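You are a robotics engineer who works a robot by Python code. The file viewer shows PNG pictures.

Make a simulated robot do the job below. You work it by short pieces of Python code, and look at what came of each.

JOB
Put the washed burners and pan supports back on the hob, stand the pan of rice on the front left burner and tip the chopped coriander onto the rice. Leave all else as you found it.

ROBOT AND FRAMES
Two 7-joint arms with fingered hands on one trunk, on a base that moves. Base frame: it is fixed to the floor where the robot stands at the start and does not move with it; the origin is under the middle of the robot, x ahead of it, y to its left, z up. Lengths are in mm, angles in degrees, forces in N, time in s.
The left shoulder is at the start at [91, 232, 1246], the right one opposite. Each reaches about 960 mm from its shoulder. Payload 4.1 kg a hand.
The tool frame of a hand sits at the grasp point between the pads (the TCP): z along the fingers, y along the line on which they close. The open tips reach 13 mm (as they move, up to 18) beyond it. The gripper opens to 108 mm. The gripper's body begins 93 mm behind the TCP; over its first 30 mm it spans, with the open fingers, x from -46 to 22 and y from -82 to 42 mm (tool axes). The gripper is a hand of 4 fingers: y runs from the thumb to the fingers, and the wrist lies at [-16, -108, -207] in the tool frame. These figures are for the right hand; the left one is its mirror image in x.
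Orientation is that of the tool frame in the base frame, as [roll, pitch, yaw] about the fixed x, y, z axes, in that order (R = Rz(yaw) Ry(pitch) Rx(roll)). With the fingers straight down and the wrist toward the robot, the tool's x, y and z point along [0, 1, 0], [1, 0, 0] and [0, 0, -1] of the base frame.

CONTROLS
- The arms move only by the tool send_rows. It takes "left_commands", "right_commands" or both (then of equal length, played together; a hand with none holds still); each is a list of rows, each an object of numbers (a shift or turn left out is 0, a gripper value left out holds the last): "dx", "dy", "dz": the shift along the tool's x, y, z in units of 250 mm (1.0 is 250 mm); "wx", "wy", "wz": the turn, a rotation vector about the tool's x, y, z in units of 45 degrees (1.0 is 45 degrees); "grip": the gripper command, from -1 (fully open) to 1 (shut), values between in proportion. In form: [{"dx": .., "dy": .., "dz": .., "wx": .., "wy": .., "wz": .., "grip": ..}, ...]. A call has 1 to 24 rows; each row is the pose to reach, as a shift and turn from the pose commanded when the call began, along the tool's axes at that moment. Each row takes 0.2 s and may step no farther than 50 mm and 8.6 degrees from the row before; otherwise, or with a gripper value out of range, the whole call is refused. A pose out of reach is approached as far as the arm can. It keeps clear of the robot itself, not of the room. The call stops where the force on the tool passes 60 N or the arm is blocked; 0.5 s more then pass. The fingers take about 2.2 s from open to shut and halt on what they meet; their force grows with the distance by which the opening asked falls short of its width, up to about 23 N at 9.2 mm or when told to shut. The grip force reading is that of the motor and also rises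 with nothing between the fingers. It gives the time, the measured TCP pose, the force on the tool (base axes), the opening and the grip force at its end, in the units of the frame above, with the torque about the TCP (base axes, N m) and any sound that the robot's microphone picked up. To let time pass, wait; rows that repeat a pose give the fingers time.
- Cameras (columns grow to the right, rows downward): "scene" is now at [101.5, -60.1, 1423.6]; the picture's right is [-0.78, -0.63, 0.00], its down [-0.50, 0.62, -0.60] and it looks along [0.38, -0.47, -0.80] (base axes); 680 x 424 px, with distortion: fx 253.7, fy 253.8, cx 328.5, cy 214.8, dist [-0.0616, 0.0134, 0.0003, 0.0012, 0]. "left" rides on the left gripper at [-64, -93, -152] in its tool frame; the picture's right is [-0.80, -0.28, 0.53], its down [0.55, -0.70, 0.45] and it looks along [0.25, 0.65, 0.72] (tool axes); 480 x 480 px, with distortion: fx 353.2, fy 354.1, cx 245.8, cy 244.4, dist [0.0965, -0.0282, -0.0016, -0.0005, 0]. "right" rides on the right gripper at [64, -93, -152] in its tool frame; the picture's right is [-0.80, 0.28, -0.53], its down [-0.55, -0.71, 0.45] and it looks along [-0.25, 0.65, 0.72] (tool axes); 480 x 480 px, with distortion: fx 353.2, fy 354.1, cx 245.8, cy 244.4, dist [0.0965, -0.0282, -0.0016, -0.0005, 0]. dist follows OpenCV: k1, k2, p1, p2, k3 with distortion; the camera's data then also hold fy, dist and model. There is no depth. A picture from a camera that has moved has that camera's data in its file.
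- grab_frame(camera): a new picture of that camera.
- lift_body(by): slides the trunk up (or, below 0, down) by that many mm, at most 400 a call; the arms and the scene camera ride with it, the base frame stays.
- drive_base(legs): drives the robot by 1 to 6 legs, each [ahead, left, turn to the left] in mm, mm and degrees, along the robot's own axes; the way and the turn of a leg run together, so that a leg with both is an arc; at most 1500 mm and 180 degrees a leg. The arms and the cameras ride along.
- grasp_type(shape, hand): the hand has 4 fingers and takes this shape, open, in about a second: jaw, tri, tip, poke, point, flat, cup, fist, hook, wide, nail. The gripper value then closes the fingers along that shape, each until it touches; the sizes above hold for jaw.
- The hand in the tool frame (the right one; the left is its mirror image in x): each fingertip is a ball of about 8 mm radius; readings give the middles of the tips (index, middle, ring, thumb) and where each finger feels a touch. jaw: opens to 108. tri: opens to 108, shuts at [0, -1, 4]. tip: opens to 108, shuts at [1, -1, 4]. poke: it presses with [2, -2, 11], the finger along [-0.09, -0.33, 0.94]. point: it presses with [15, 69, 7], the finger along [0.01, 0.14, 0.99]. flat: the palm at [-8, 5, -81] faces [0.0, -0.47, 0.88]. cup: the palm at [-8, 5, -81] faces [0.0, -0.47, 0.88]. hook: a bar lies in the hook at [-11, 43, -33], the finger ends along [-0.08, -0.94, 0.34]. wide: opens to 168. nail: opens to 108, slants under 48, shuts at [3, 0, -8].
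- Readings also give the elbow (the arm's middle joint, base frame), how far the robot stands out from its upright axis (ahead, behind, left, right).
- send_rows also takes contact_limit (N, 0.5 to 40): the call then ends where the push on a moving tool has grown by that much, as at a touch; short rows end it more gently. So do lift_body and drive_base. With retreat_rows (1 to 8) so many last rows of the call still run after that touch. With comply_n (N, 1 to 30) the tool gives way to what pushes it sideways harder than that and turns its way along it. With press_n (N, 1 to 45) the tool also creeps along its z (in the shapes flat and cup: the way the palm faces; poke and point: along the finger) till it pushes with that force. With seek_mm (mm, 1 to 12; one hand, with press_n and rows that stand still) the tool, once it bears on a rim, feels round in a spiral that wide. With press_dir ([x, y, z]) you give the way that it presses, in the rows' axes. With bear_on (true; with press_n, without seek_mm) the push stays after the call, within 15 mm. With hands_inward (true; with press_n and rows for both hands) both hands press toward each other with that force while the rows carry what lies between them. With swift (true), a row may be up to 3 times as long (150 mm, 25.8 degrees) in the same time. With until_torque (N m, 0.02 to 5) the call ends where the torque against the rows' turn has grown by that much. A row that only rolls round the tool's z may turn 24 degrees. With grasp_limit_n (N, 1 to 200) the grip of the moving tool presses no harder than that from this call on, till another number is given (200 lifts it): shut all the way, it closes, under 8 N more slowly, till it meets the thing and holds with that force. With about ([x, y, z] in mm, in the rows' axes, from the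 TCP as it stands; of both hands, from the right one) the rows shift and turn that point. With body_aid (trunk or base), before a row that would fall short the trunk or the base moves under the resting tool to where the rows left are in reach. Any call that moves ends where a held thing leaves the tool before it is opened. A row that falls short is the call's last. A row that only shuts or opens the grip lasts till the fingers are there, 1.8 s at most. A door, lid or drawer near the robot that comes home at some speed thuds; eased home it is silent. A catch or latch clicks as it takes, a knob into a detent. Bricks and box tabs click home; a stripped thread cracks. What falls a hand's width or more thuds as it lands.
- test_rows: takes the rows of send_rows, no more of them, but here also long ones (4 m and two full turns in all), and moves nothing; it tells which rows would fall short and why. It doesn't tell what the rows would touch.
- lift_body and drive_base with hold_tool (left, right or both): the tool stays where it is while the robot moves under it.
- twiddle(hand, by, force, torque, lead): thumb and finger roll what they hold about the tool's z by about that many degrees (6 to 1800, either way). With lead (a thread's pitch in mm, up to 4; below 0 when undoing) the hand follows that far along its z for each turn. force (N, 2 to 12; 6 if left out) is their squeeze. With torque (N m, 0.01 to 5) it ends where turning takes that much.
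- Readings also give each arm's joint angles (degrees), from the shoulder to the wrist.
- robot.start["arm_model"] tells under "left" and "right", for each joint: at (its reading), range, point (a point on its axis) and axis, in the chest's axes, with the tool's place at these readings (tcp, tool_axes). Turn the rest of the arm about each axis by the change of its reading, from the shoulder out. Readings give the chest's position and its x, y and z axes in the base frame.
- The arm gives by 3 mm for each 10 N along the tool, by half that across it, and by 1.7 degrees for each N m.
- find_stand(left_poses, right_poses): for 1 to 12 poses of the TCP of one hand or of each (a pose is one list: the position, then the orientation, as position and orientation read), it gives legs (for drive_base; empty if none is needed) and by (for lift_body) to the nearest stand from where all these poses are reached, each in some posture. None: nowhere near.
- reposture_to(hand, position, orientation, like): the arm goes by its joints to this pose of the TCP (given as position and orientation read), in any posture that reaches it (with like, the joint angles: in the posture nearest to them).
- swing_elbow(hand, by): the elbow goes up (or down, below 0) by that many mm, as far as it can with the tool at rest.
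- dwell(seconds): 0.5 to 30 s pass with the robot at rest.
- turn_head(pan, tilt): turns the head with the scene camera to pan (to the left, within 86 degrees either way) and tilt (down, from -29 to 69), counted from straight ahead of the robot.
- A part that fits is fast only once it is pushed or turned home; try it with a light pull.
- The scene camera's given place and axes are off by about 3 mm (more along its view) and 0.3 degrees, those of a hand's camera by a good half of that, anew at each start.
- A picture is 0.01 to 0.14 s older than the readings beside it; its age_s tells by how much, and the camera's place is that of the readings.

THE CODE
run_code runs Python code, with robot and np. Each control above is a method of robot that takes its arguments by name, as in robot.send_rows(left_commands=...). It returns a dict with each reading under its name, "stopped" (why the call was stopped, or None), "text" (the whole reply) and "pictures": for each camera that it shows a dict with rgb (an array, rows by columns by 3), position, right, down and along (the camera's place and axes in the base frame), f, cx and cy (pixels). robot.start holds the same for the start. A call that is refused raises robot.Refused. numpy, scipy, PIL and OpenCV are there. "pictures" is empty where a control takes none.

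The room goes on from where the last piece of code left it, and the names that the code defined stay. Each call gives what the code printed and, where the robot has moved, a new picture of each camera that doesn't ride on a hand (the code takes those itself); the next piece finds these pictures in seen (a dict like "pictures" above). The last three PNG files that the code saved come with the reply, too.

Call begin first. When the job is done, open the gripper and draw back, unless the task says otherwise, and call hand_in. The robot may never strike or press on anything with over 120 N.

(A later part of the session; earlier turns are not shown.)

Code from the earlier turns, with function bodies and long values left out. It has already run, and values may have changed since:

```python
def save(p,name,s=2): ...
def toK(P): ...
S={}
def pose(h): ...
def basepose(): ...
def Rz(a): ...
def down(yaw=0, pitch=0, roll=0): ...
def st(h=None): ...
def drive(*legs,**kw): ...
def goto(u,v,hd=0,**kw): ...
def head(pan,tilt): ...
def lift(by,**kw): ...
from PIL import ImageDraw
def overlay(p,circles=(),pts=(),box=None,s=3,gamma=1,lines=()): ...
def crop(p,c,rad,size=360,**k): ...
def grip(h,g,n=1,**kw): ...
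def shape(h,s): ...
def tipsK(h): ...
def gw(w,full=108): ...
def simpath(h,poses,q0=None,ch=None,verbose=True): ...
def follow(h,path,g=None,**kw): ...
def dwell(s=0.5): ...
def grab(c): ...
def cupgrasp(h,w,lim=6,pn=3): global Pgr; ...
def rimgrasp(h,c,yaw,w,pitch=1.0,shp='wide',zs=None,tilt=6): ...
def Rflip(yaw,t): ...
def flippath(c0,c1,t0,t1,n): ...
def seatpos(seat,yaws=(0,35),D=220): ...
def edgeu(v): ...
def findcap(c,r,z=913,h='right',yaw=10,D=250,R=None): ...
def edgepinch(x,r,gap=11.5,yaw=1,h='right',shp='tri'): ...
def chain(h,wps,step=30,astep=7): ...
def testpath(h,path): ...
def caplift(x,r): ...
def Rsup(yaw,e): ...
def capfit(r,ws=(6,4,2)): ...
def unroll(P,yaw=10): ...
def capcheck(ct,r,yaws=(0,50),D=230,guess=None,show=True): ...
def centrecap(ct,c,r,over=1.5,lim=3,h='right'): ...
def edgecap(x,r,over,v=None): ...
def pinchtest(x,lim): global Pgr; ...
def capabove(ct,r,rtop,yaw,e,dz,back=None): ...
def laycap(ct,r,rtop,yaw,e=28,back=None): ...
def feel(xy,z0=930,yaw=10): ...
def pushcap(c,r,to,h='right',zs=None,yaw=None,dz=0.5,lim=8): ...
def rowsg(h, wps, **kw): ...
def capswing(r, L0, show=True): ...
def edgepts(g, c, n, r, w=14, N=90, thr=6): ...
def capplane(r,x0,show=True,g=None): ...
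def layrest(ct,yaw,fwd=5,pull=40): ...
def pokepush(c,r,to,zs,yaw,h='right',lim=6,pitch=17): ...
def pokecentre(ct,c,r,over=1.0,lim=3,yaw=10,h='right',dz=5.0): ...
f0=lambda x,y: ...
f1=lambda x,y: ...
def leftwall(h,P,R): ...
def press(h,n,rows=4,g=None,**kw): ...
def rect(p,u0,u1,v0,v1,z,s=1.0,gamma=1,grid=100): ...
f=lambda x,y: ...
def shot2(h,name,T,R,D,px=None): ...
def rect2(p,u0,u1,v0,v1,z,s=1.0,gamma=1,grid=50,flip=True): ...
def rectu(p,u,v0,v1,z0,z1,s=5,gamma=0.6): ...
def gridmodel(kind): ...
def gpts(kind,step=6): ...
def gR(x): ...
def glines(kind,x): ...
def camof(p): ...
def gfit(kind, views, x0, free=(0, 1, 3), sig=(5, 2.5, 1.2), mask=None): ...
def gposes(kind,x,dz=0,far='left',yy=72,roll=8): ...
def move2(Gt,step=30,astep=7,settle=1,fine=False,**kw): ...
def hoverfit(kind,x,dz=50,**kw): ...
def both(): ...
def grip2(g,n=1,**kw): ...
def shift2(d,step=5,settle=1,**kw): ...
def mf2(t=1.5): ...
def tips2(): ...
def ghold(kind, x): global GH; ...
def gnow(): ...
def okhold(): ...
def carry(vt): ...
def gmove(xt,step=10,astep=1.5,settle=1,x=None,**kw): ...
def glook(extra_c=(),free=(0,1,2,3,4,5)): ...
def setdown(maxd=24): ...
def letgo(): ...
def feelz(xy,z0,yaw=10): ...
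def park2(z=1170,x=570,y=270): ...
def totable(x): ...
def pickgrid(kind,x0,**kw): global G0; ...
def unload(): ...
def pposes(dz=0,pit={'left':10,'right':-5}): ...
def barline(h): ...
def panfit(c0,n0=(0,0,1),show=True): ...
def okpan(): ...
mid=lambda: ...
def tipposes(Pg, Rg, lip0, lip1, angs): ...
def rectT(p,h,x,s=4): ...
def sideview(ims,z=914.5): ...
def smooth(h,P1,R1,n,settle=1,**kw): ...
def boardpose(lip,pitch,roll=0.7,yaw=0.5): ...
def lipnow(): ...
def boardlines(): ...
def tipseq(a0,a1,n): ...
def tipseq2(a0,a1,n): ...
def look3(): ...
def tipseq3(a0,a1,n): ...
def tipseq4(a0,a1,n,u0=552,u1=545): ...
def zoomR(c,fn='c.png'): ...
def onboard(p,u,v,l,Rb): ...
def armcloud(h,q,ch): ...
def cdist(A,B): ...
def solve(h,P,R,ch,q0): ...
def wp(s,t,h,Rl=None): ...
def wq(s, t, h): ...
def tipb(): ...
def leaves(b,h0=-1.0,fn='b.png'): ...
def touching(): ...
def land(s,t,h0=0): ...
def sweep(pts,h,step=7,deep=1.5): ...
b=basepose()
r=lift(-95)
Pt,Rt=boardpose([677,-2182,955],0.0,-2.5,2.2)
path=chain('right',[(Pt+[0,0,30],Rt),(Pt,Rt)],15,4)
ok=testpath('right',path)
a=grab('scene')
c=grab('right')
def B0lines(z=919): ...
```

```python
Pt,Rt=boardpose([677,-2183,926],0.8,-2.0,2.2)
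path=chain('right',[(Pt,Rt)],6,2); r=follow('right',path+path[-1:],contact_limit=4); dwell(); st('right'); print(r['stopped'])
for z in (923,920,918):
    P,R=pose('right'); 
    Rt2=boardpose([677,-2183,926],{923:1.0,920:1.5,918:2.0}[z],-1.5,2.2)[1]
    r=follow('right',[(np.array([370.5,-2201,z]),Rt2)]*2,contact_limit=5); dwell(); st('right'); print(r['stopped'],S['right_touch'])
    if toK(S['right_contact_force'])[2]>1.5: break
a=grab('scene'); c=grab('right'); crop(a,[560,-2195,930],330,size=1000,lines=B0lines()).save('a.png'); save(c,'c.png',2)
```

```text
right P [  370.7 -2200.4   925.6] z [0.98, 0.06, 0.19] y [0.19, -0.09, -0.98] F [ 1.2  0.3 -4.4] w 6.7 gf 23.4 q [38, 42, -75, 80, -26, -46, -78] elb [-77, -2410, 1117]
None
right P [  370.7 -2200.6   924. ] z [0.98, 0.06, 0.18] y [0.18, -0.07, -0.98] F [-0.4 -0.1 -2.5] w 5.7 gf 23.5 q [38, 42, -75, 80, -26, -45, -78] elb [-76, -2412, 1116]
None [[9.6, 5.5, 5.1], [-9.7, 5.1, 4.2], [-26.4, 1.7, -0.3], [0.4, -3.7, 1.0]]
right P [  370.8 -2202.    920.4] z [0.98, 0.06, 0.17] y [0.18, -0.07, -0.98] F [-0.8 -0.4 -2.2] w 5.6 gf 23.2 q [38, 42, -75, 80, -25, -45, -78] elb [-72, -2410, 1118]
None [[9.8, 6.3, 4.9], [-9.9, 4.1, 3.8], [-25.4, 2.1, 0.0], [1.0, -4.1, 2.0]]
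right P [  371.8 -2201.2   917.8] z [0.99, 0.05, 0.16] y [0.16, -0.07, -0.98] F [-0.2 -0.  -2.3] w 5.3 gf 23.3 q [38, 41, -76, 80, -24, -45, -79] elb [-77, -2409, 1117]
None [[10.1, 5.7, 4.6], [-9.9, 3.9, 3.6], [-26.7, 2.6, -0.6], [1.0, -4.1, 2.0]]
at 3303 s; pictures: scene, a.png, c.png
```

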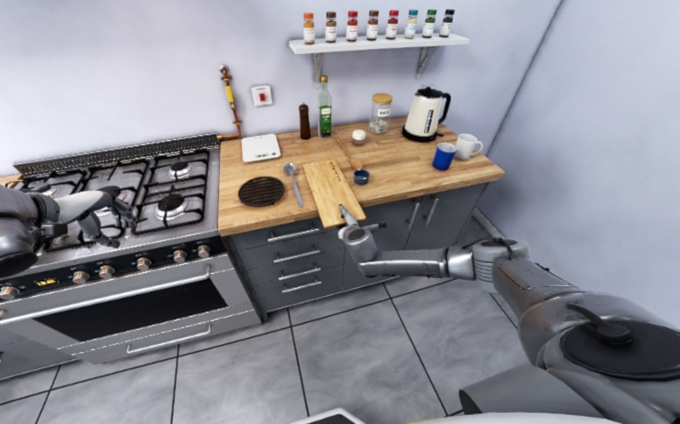

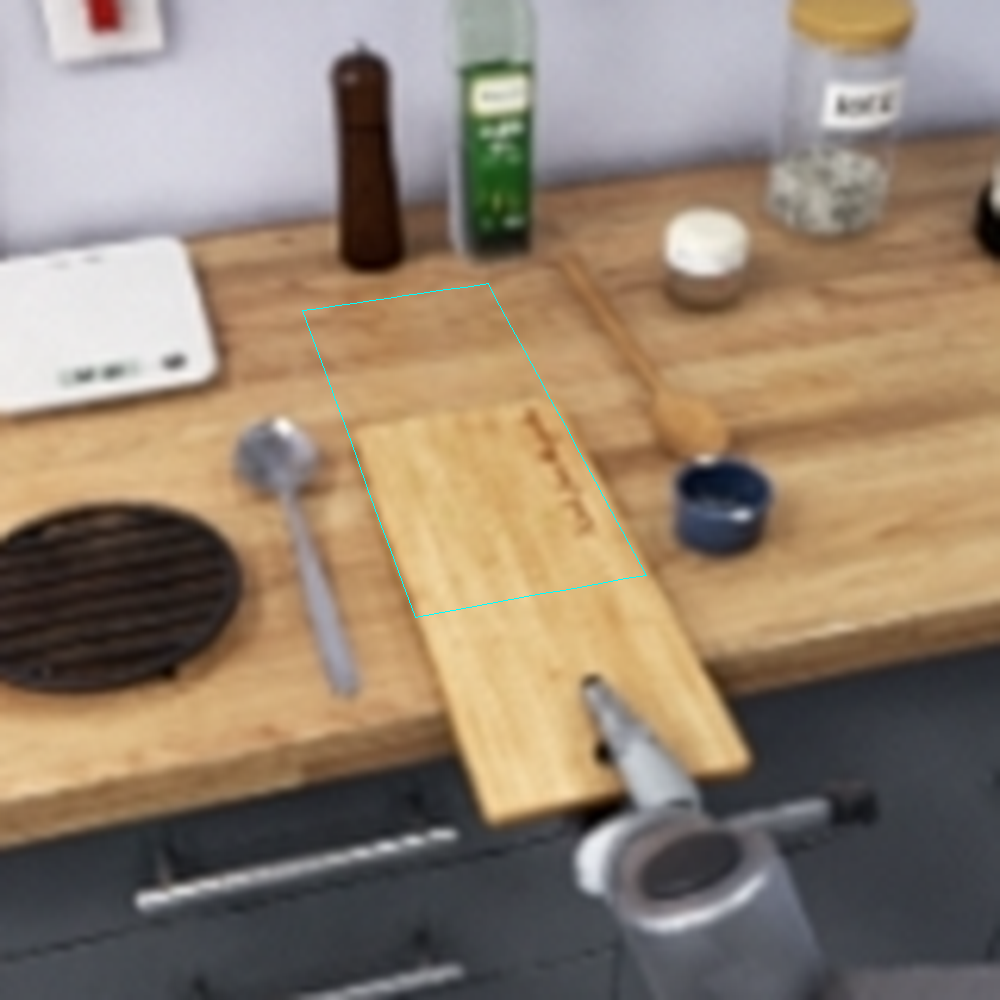

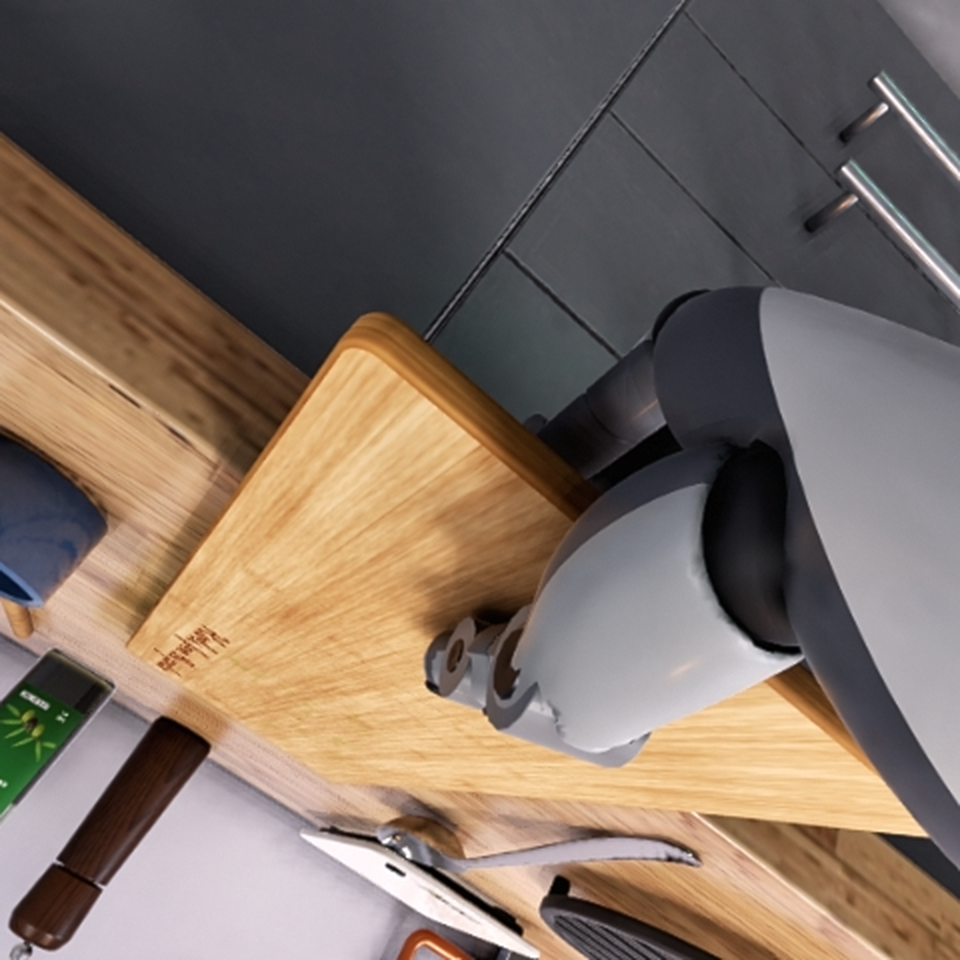

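```python
Rt2=Rsup(2.0,-6.5)
r=follow('right',[(np.array([371,-2201,916.5]),boardpose([677,-2183,926],3.2,-0.5,2.2)[1]),(np.array([371,-2201,915.5]),Rt2),(np.array([371,-2201,915.5]),Rt2)],contact_limit=6); dwell(); st('right'); print(r['stopped'])
for w in (8,14,22,32): grip('right',gw(w)); print(w,S['right_grip_width'],toK(S['right_contact_force']),S['right_touch'])
dwell(); st('right')
P,R=pose('right'); r=follow('right',chain('right',[(P+[-110,0,0],R)],12,5),contact_limit=5); print(r['stopped']); dwell(); st('right')
a=grab('scene'); c=grab('right'); crop(a,[560,-2195,930],330,size=1000,lines=B0lines()).save('a.png'); save(c,'c.png',2)
```

```text
right P [  369.3 -2200.1   915.8] z [0.99, 0.03, 0.11] y [0.11, -0.01, -0.99] F [-0.6  0.1 -1.1] w 5.5 gf 23.3 q [38, 42, -75, 82, -19, -44, -79] elb [-77, -2413, 1124]
None
8 8.3 [-0.6 -0.2 -2. ] [[7.7, 5.6, 5.0], [-10.2, 5.4, 4.1], [-26.6, 3.6, -0.6], [0.6, -4.0, 1.7]]
14 14.1 [-1.1 -0.7  1. ] None
22 20.8 [-0.6  0.3  0.1] None
32 30.7 [-0.6  0.2  0.7] None
right P [  369.5 -2201.    914.3] z [0.99, 0.03, 0.11] y [0.12, -0.0, -0.99] F [ 0.6  1.  -0.3] w 30.6 gf 0.1 q [38, 42, -75, 82, -20, -44, -78] elb [-77, -2413, 1125]
None
right P [  259.7 -2201.9   914.1] z [0.99, 0.03, 0.11] y [0.12, -0.0, -0.99] F [ 0.3  0.3 -0.3] w 30.6 gf 0.0 q [29, 48, -76, 100, -27, -55, -78] elb [-138, -2455, 1114]
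at 3315 s; pictures: scene, a.png, c.png
```

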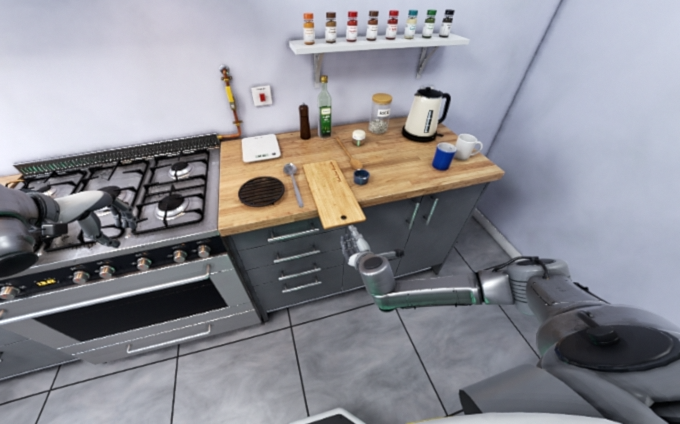

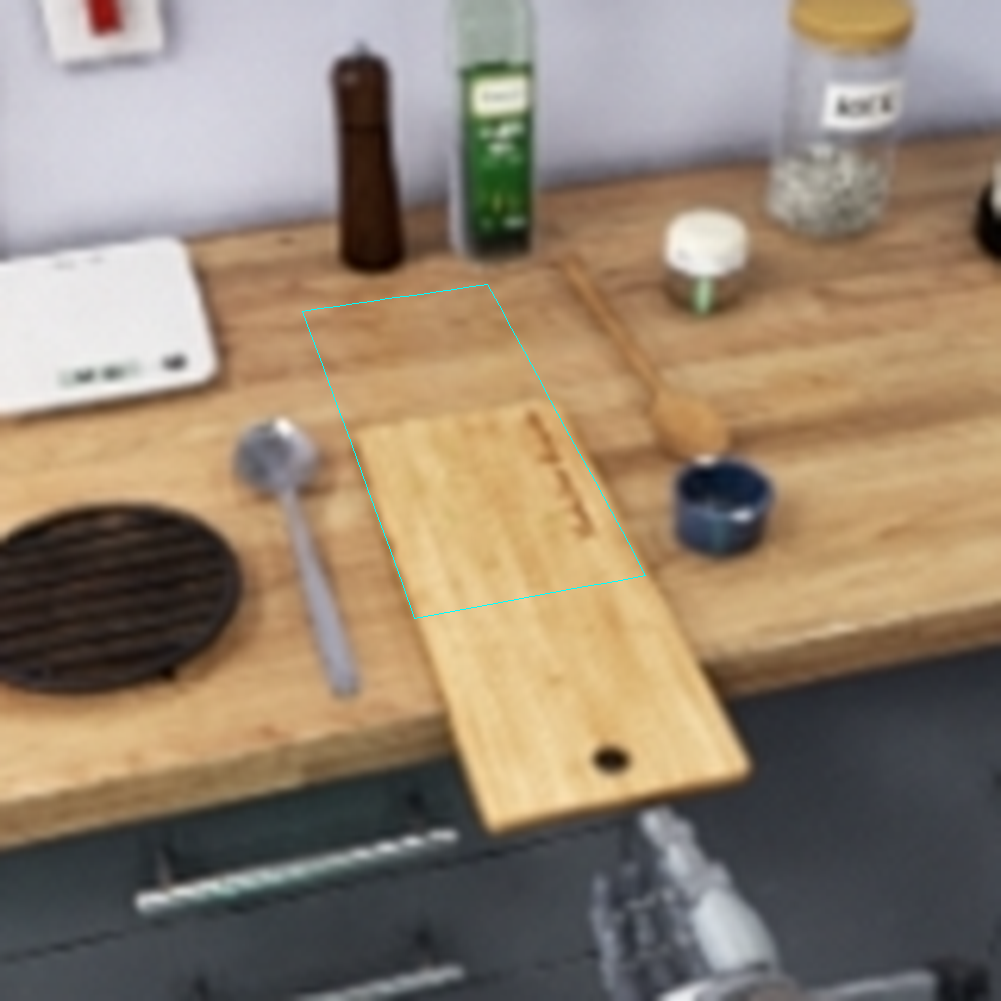

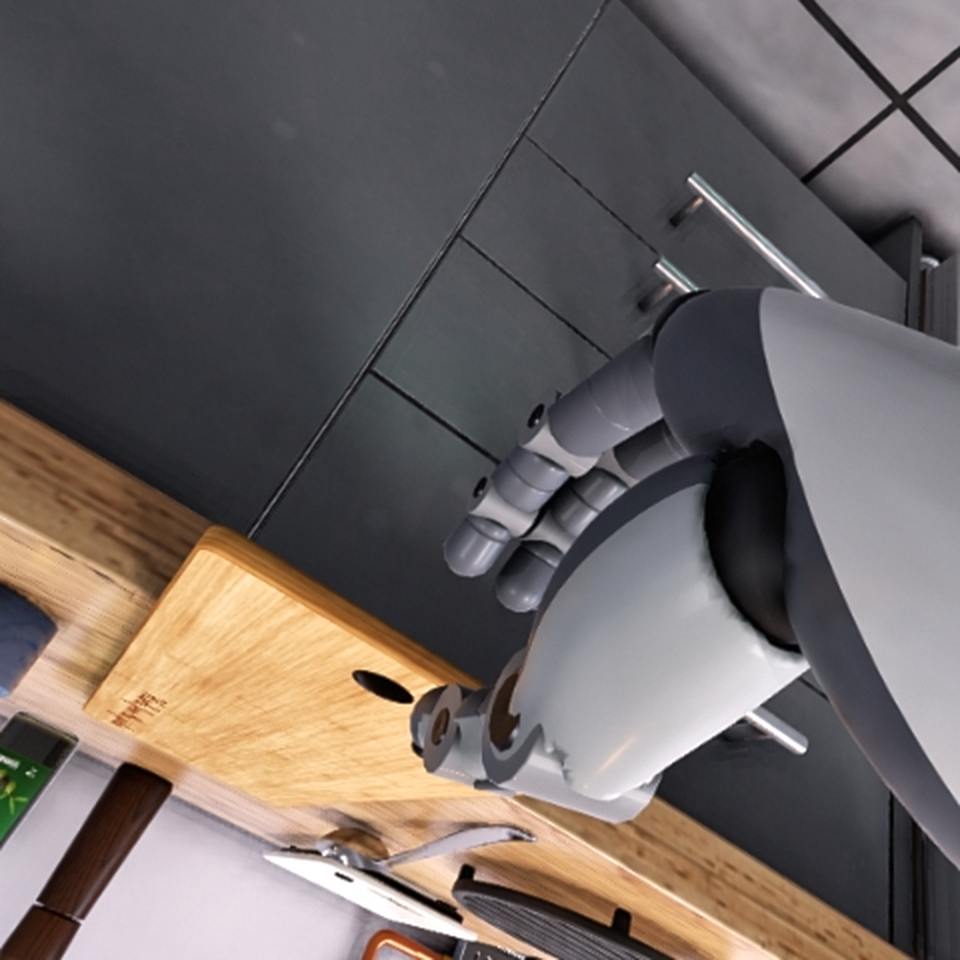

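```python
P,R=pose('right'); r=follow('right',chain('right',[(P+[-15,0,20],R),(P+[-10,0,150],R)],25,5)); 
unroll([300,-2200,1080],0)
grip('right',gw(36)); dwell(); TP=np.array(S['right_fingertips']); print(TP)
for roll in (4,6,8,10): print(roll,np.round((TP@down(0,-7,roll).T),1).tolist())
st(); a=grab('scene'); c=grab('right')
rect(c,250,950,-2420,-1980,919,s=1.5,grid=50).save('c.png'); rect(a,250,950,-2420,-1980,919,s=1.5,grid=50).save('a.png')
```

```text
right hand would fall short: row 13 (row 13: joint 3, 7 at its end (1 is at the shoulder); short by 1.0 mm and 42.0 degrees; another posture of the arm reaches the last pose; with body_aid the robot looks for a place from which the rows are in reach)
right fingertips at the last pose, as now bent (base frame): [[1048.0, -1950.0,
right P [  250.2 -2203.3  1064.9] z [0.99, 0.03, 0.11] y [0.11, -0.0, -0.99] F [-0.2  0.5 -0.4] w 30.6 gf 0.1 q [36, 59, -72, 124, -10, -68, -88] elb [-115, -2497, 1186]
[[  7.8  26.3   4.2]
 [-10.6  25.2   3.3]
 [-27.   26.1   0.1]
 [ -1.7 -26.1   3.6]]
4 [[25.6, 8.3, -6.8], [24.6, -10.1, -7.1], [25.9, -26.7, -5.2], [-26.3, -1.7, -0.5]]
6 [[25.6, 8.5, -6.5], [24.6, -9.9, -7.4], [25.9, -26.5, -6.1], [-26.3, -1.6, -0.6]]
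8 [[25.6, 8.8, -6.2], [24.6, -9.6, -7.8], [25.9, -26.3, -7.0], [-26.3, -1.6, -0.6]]
10 [[25.6, 9.0, -5.9], [24.6, -9.3, -8.1], [25.9, -26.0, -7.9], [-26.3, -1.6, -0.7]]
left P [  209.7 -1627.8  1135.9] z [0.09, -0.03, -1.0] y [0.94, -0.34, 0.09] F [-0.9 -0.8 -0.1] w 35.2 gf 0.1 q [38, 84, -44, 128, 56, -51, 44] elb [-180, -1362, 1336]
right P [  249.3 -2201.   1065.4] z [0.99, 0.03, 0.11] y [0.12, -0.0, -0.99] F [-0.2  1.1  1.3] w 34.6 gf 0.0 q [36, 59, -72, 124, -11, -69, -88] elb [-115, -2496, 1186]
base [ -390.9 -1963.6     0.1] chest z 1343.1 out [663.0, 289.0, 674.0, 597.0] t 3317.4
at 3317 s; pictures: scene, c.png, a.png
```

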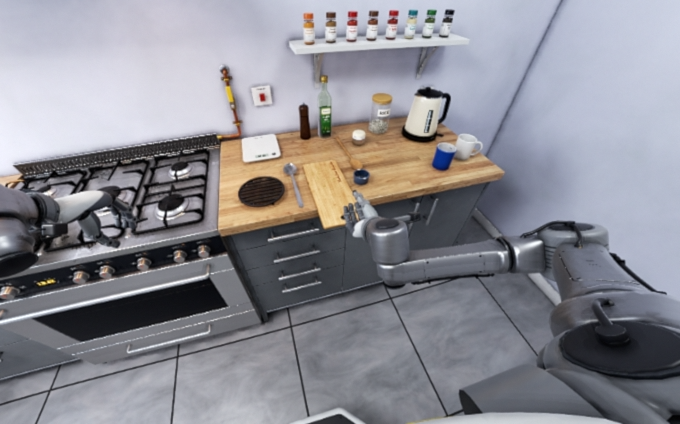

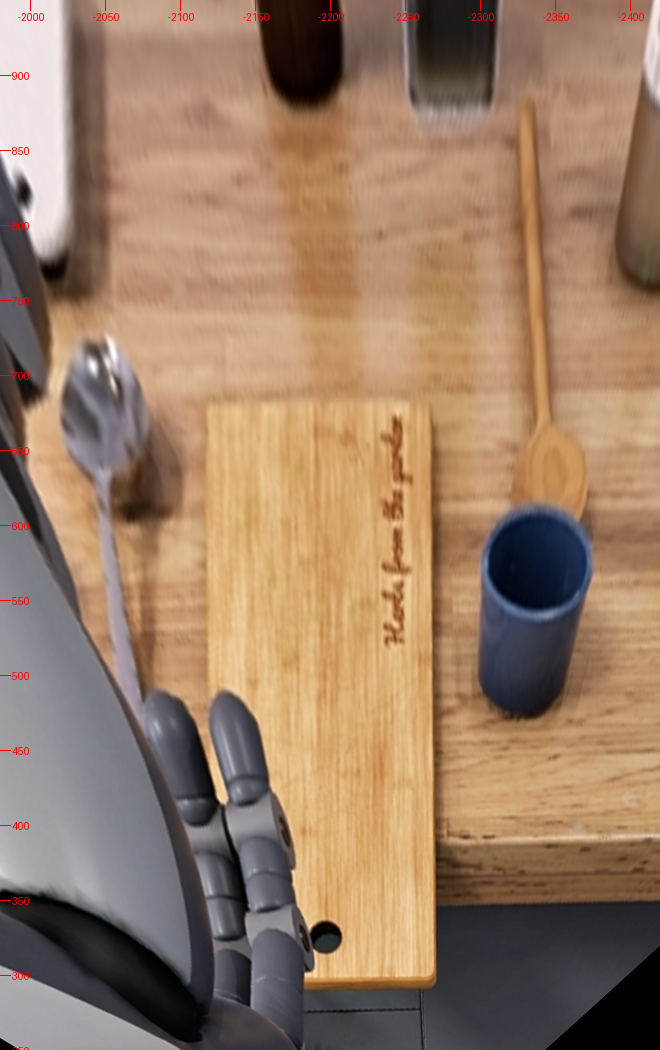

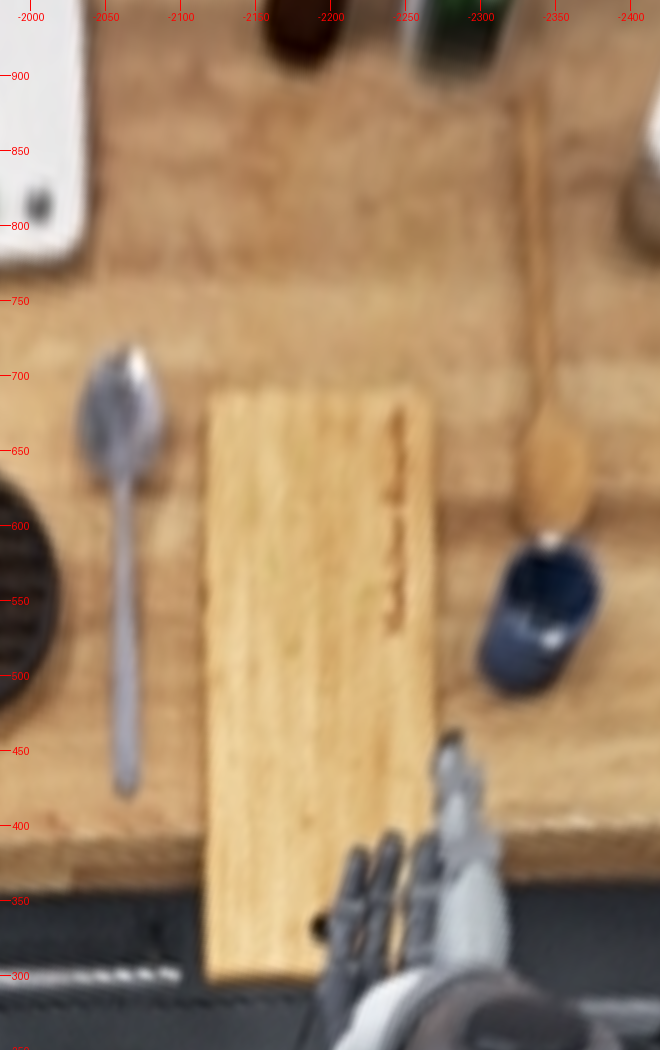

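```python
P0,R0=pose('right'); PT=np.array([300,-2200,1090.])
found=None
for mid in [down(0,40)@Rz(95),down(0,70)@Rz(95),down(20,50)@Rz(90)]:
    path=chain('right',[(P0*0.5+PT*0.5,mid),(PT,down(0,15))],30,8)
    q,w=simpath('right',[(P0*0.5+PT*0.5,mid),(PT,down(0,15))]); ok=testpath('right',path); print(ok,w)
    if ok and found is None: found=path
```

```text
right min margin 16 bad 0 [94, 48, -118, 120, 52, -92, -151] elb [48, -2357, 1429]
   right min margin 0 bad 5 [128, 46, -147, 117, -15, -33, -172] elb [-13, -2297, 1611]
right hand would fall short: row 10, 11, 12, 13 (row 10: joint 3, 7 at its end (1 is at the shoulder); short by 3.0 mm and 7.0 degrees; another posture of the arm reaches the last pose; with body_aid the robot looks for a place from which the rows are in reach)
right fingertips at the last pose, as now bent (base frame): [[1052.
False -500.0
   right min margin 4 bad 0 [76, 47, -113, 118, 17, -111, -135] elb [38, -2381, 1315]
   right min margin 0 bad 4 [128, 46, -147, 117, -15, -33, -172] elb [-13, -2297, 1611]
right hand would fall short: row 10, 11, 12, 13 (row 10: joint 3, 7 at its end (1 is at the shoulder); short by 2.0 mm and 6.0 degrees; another posture of the arm reaches the last pose; with body_aid the robot looks for a place from which the rows are in reach)
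right fingertips at the last pose, as now bent (base frame): [[1052.
False -400.0
   right min margin 14 bad 0 [86, 58, -122, 125, 15, -85, -158] elb [12, -2424, 1396]
   right min margin 0 bad 5 [128, 46, -147, 117, -15, -33, -172] elb [-13, -2297, 1611]
right hand would fall short: row 19, 20, 21, 22, 23, 24 (row 19: joint 3, 7 at its end (1 is at the shoulder); short by 2.0 mm and 6.0 degrees; another posture of the arm reaches the last pose; with body_aid the robot looks for a place from which the rows are in reach)
right fingertips at the last pose, as now bent (base frame):
False -500.0
at 3317 s; pictures: scene
```

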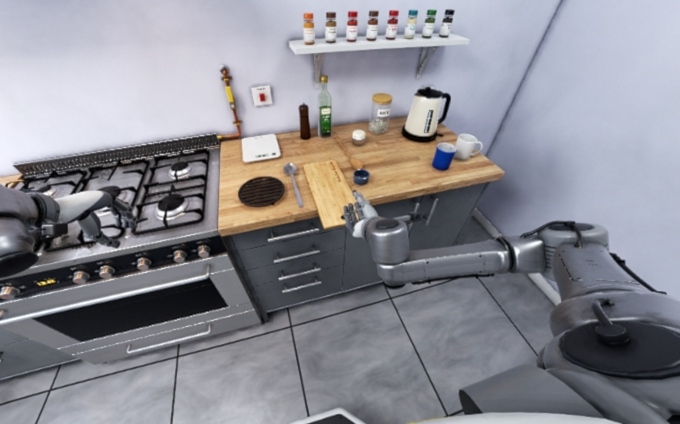

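```python
P0,R0=pose('right')
for wps in [[([290,-2200,1060],down(0,40)@Rz(-95)),([330,-2200,1040],down(0,15))],
            [([330,-2200,1050],Rsup(0,25)),([350,-2200,1040],down(10,40)@Rz(-95)),([350,-2200,1040],down(10,15))],
            [([330,-2200,1050],Rsup(0,35)),([350,-2200,1040],down(10,45)@Rz(-130)),([350,-2200,1040],down(10,35)@Rz(-65)),([350,-2200,1040],down(10,15))]]:
    q,w=simpath('right',wps); path=chain('right',wps,30,8); print(w,len(path),testpath('right',path))
```

```text
right min margin 18 bad 0 [39, 62, -44, 113, 72, -44, -58] elb [-104, -2504, 1226]
   right min margin 31 bad 0 [29, 28, -24, 106, 9, -74, 38] elb [-99, -2352, 1060]
right hand would fall short: row 13 (row 13: joint 3, 7 at its end (1 is at the shoulder); short by 2.0 mm and 34.0 degrees; another posture of the arm reaches the last pose; with body_aid the robot looks for a place from which the rows are in reach)
right fingertips at the last pose, as now bent (base frame): [[1080.0, -1941.0,
17.689603885363752 26 False
   right min margin 21 bad 0 [61, 57, -74, 111, 47, -69, -105] elb [-20, -2452, 1280]
   right min margin 35 bad 0 [49, 57, -49, 94, 96, -46, -87] elb [-53, -2472, 1242]
   right min margin 41 bad 0 [33, 38, -31, 102, 22, -63, 37] elb [-85, -2402, 1105]
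20.832999572882528 28 True
   right min margin 20 bad 0 [66, 56, -75, 107, 63, -72, -111] elb [-2, -2439, 1306]
   right min margin 40 bad 0 [60, 57, -60, 93, 94, -57, -110] elb [-22, -2455, 1283]
   right min margin 45 bad 0 [44, 59, -49, 99, 82, -29, -50] elb [-78, -2485, 1224]
   right min margin 41 bad 0 [33, 38, -31, 102, 22, -63, 37] elb [-85, -2402, 1106]
19.597174095909452 30 True
at 3317 s; pictures: scene
```

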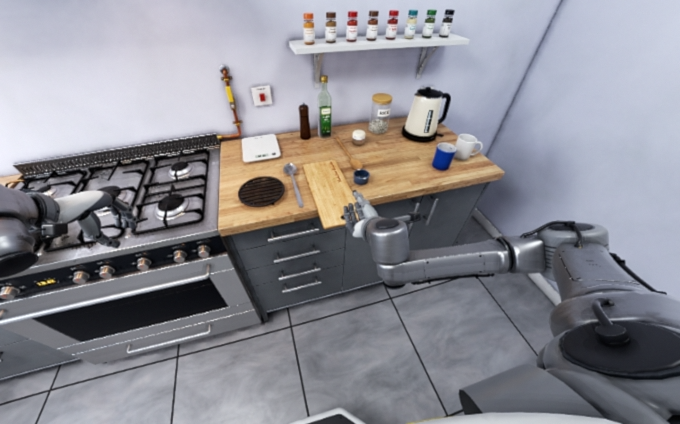

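```python
r=follow('right',path+path[-1:]); st('right')
RP=down(0.5,-7,6.5); TP=np.array(S['right_fingertips']); print(np.round(TP@RP.T,1))
def pq(u,v,z): return np.array([u,v,z],float)-RP@TP[1],RP   # middle tip centre
path=chain('right',[pq(275,-2195.5,990)],25,6); r=follow('right',path+path[-1:])
r=goto(-300,-1963,0,hold_tool='right'); print(r['stopped'])
path=chain('right',[pq(275,-2195.5,935),pq(275,-2195.5,920.5)],15,6); print(testpath('right',path+chain('right',[pq(475,-2192,920.5)])[-3:]))
r=follow('right',path+path[-1:]*2,contact_limit=4); print(r['stopped']); dwell(); st(); print(tipsK('right'))
c=grab('right'); save(c,'c.png',2)
```

```text
right P [  349.  -2200.2  1041.6] z [0.26, 0.05, -0.97] y [0.95, 0.16, 0.26] F [-0.5 -0.8  0. ] w 34.7 gf 0.1 q [31, 34, -26, 103, 20, -66, 32] elb [-90, -2384, 1083]
[[ 25.5   8.8  -6.4]
 [ 24.7  -9.6  -7.5]
 [ 26.1 -26.2  -6.3]
 [-26.3  -1.9  -0.6]]
None
True
None
left P [  300.6 -1627.3  1134.3] z [0.09, -0.03, -1.0] y [0.94, -0.34, 0.09] F [-0.  -0.3  0.4] w 35.2 gf 0.0 q [38, 84, -44, 128, 57, -51, 44] elb [-89, -1362, 1335]
right P [  248.8 -2185.4   929.8] z [-0.12, 0.11, -0.99] y [0.99, 0.02, -0.12] F [-1.2 -0.1 -0.2] w 34.7 gf 0.0 q [14, 33, -29, 122, 22, -86, 45] elb [-108, -2397, 1029]
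base [ -296.5 -1966.1    -0.1] chest z 1339.8 out [663.0, 289.0, 674.0, 511.0] t 3332.1
[[  274.4 -2176.7   923.5]
 [  273.5 -2195.1   922.4]
 [  274.9 -2211.7   923.5]
 [  222.5 -2187.2   929.1]]
at 3332 s; pictures: scene, c.png
```

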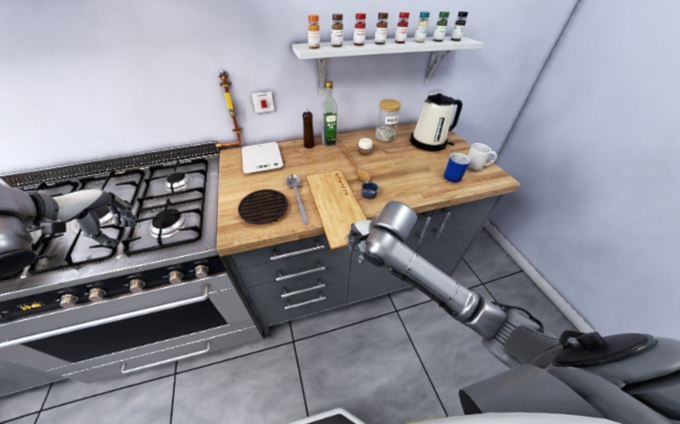

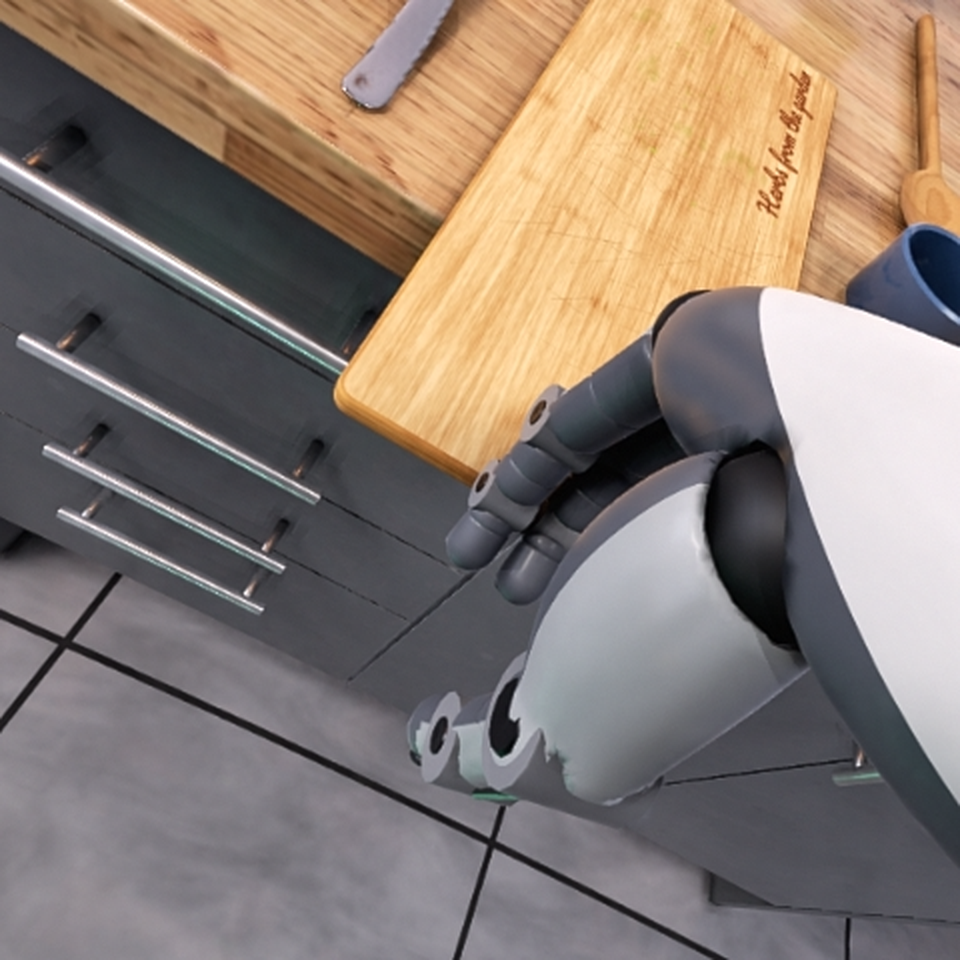

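```python
path=chain('right',[pq(280,-2195.5,917.5),pq(372,-2194.5,918)],6,6)
r=follow('right',path+path[-1:],contact_limit=8); print(r['stopped']); dwell(); st('right'); print(tipsK('right'),S['right_touch'])
c=grab('right'); a=grab('scene')
def rb(p,fn):
    im=rect(p,250,950,-2420,-1980,919,s=1.5,grid=50); d=ImageDraw.Draw(im)
    d.line([((-1980-q[1])*1.5,(950-q[0])*1.5) for q in B0lines()[0]],fill=(0,255,255)); im.save(fn)
rb(c,'c.png'); rb(a,'a.png')
```

```text
STOPPED: stopped in row 11 (right hand): the force on the tool changed by as much as was asked; the commanded pose now 
stopped in row 11 (right hand): the force on the tool changed by as much as was asked; the commanded pose now lies on the row's line, as far along as the tool got
right P [  295.6 -2186.4   927.2] z [-0.12, 0.11, -0.99] y [0.99, 0.02, -0.12] F [-1.2 -1.3  4.9] w 36.7 gf 0.0 q [19, 32, -28, 113, 23, -84, 43] elb [-74, -2386, 1037]
[[  321.1 -2177.7   920.8]
 [  322.8 -2194.6   918.1]
 [  321.6 -2212.7   921.2]
 [  269.2 -2188.2   926.5]] [None, [-10.5, 40.5, 2.4], None, None]
at 3335 s; pictures: scene, c.png, a.png
```

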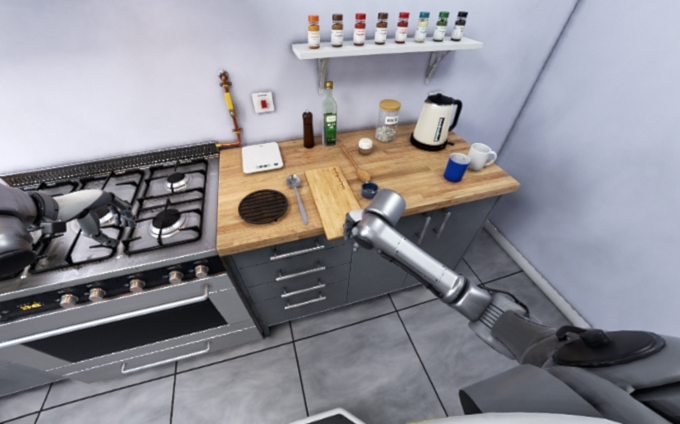

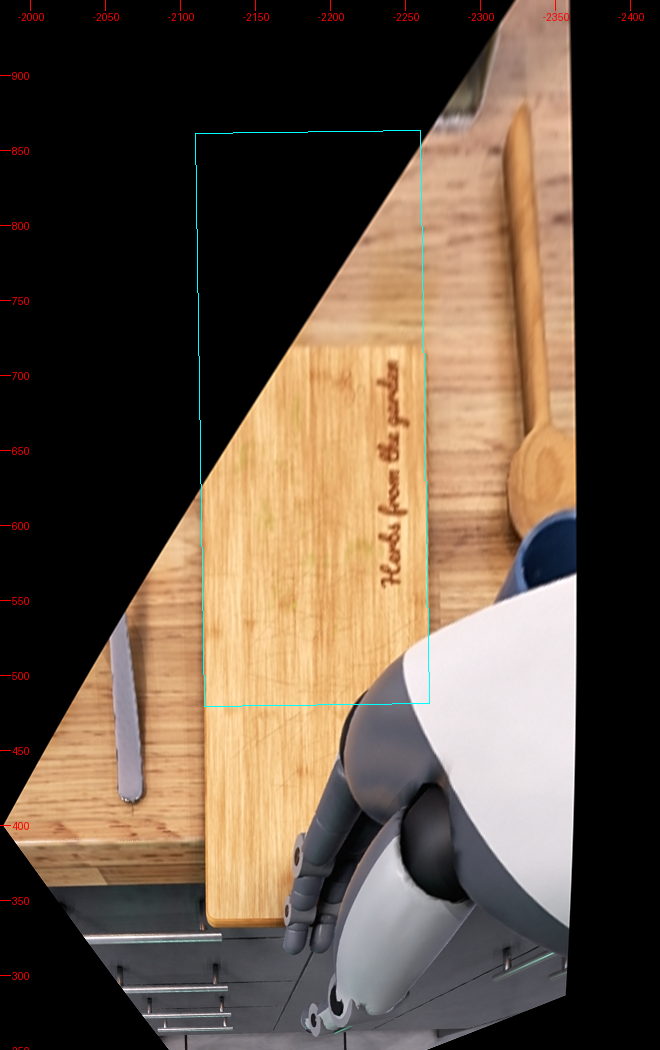

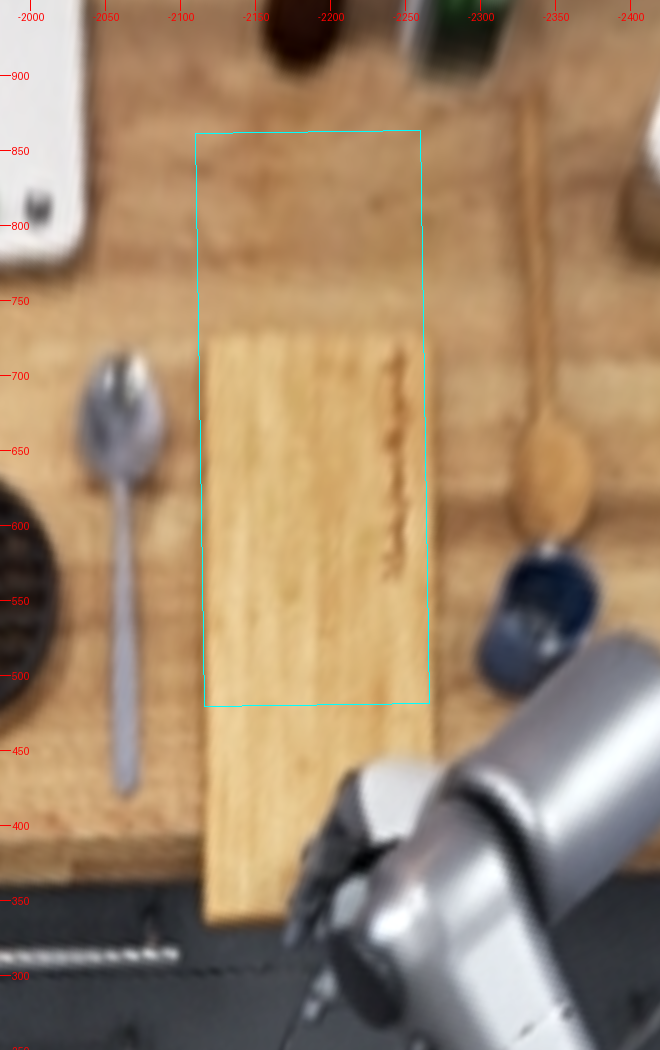

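```python
path=chain('right',[pq(300,-2195,925),pq(290,-2195,990)],15,6); follow('right',path+path[-1:])
shape('right','poke'); TP=np.array(S['right_fingertips']); RP=down(0,22,0); print(np.round(TP@RP.T,1))
def pq(u,v,z): return np.array([u,v,z],float)-RP@TP[0],RP
path=chain('right',[pq(305,-2193.5,960),pq(315,-2193.5,918.5)],15,5); print(testpath('right',path))
r=follow('right',path+path[-1:]*2,contact_limit=4); print(r['stopped']); dwell(); st('right'); print(tipsK('right'))
path=chain('right',[pq(380,-2193,919)],6,6)
r=follow('right',path+path[-1:],contact_limit=7); print(r['stopped']); dwell(); st('right'); print(tipsK('right'),S['right_touch'])
c=grab('right'); a=grab('scene'); rb(c,'c.png'); rb(a,'a.png')
```

```text
[[  7.3   2.4  -3. ]
 [-21.3  -9.7  43.8]
 [-27.6 -26.2  47.8]
 [-16.4   6.2  39. ]]
True
None
right P [  307.4 -2195.    921.3] z [0.37, -0.0, -0.93] y [0.93, -0.0, 0.37] F [-0.4 -1.5 -0.2] w 0.0 gf 0.1 q [6, 28, -32, 113, -14, -57, 49] elb [-160, -2371, 1002]
[[  307.5 -2191.9   918. ]
 [  284.1 -2204.4   967.6]
 [  277.7 -2222.    973.1]
 [  287.3 -2189.3   960.6]]
None
right P [  373.1 -2194.9   923.7] z [0.38, 0.0, -0.93] y [0.93, 0.01, 0.38] F [-2.6 -0.3  0. ] w 0.0 gf 0.1 q [14, 27, -31, 103, -9, -53, 48] elb [-107, -2360, 1010]
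[[  376.3 -2192.7   920.5]
 [  349.5 -2204.7   969.8]
 [  343.2 -2222.4   975.2]
 [  352.5 -2189.6   962.8]] [[4.8, 6.5, 9.1], None, None, None]
at 3347 s; pictures: scene, c.png, a.png
```

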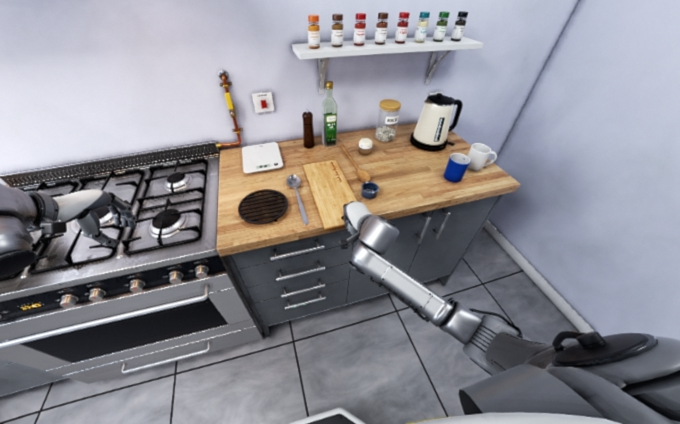

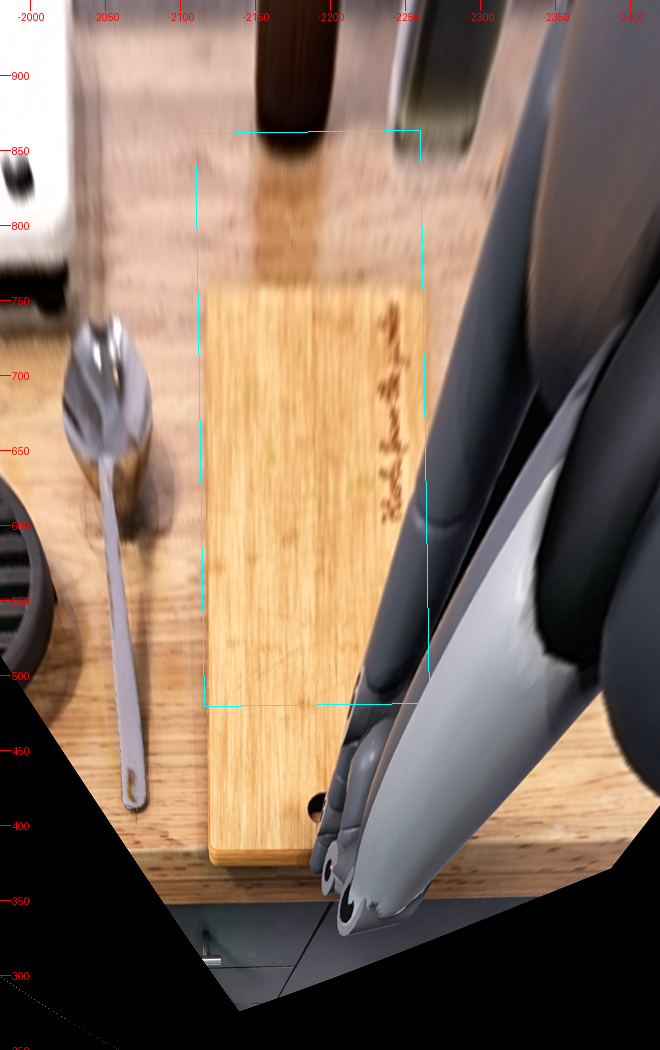

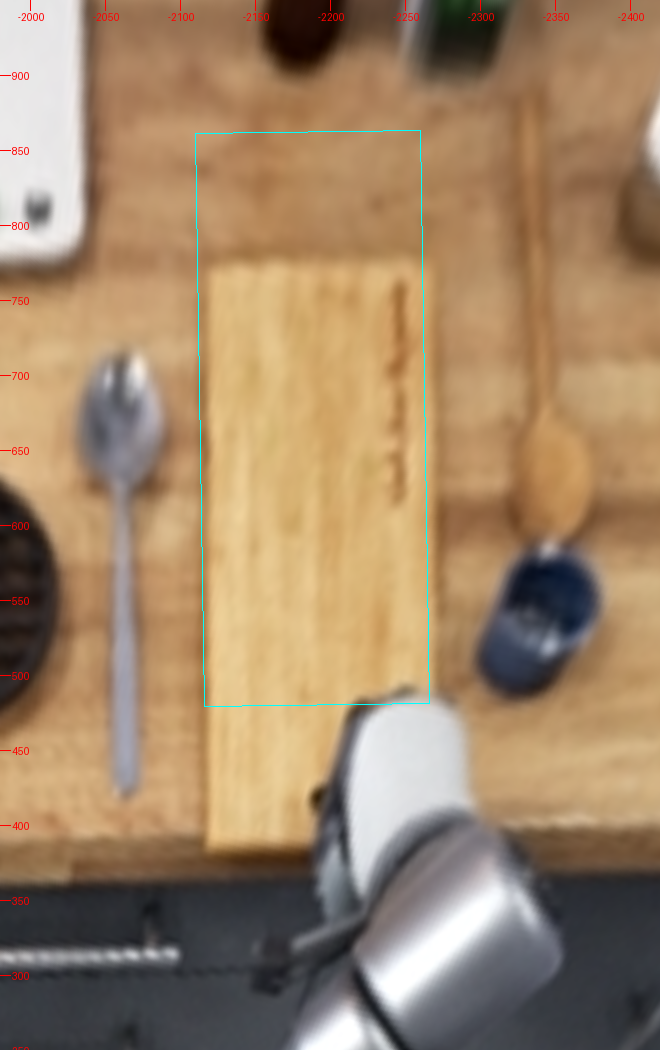

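```python
path=chain('right',[pq(395,-2193,919.5),pq(470,-2193,919.5)],6,6)
r=follow('right',path+path[-1:],contact_limit=7); print(r['stopped']); dwell(); st('right'); print(tipsK('right')[0],S['right_touch'])
T=tipsK('right')[0]
path=chain('right',[pq(T[0]-15,T[1],924),pq(T[0]-25,T[1],980),([400,-2230,1150],down(10,5))],20,6); follow('right',path+path[-1:]); dwell()
c=grab('right'); a=grab('scene'); rb(c,'c.png'); rb(a,'a.png')
```

```text
None
right P [  461.9 -2196.7   922.4] z [0.37, -0.0, -0.93] y [0.93, -0.0, 0.37] F [-0.3  0.6 -0.9] w 0.0 gf 0.1 q [25, 25, -31, 86, -5, -48, 48] elb [-29, -2340, 1032]
[  463.2 -2193.8   920. ] None
at 3356 s; pictures: scene, c.png, a.png
```

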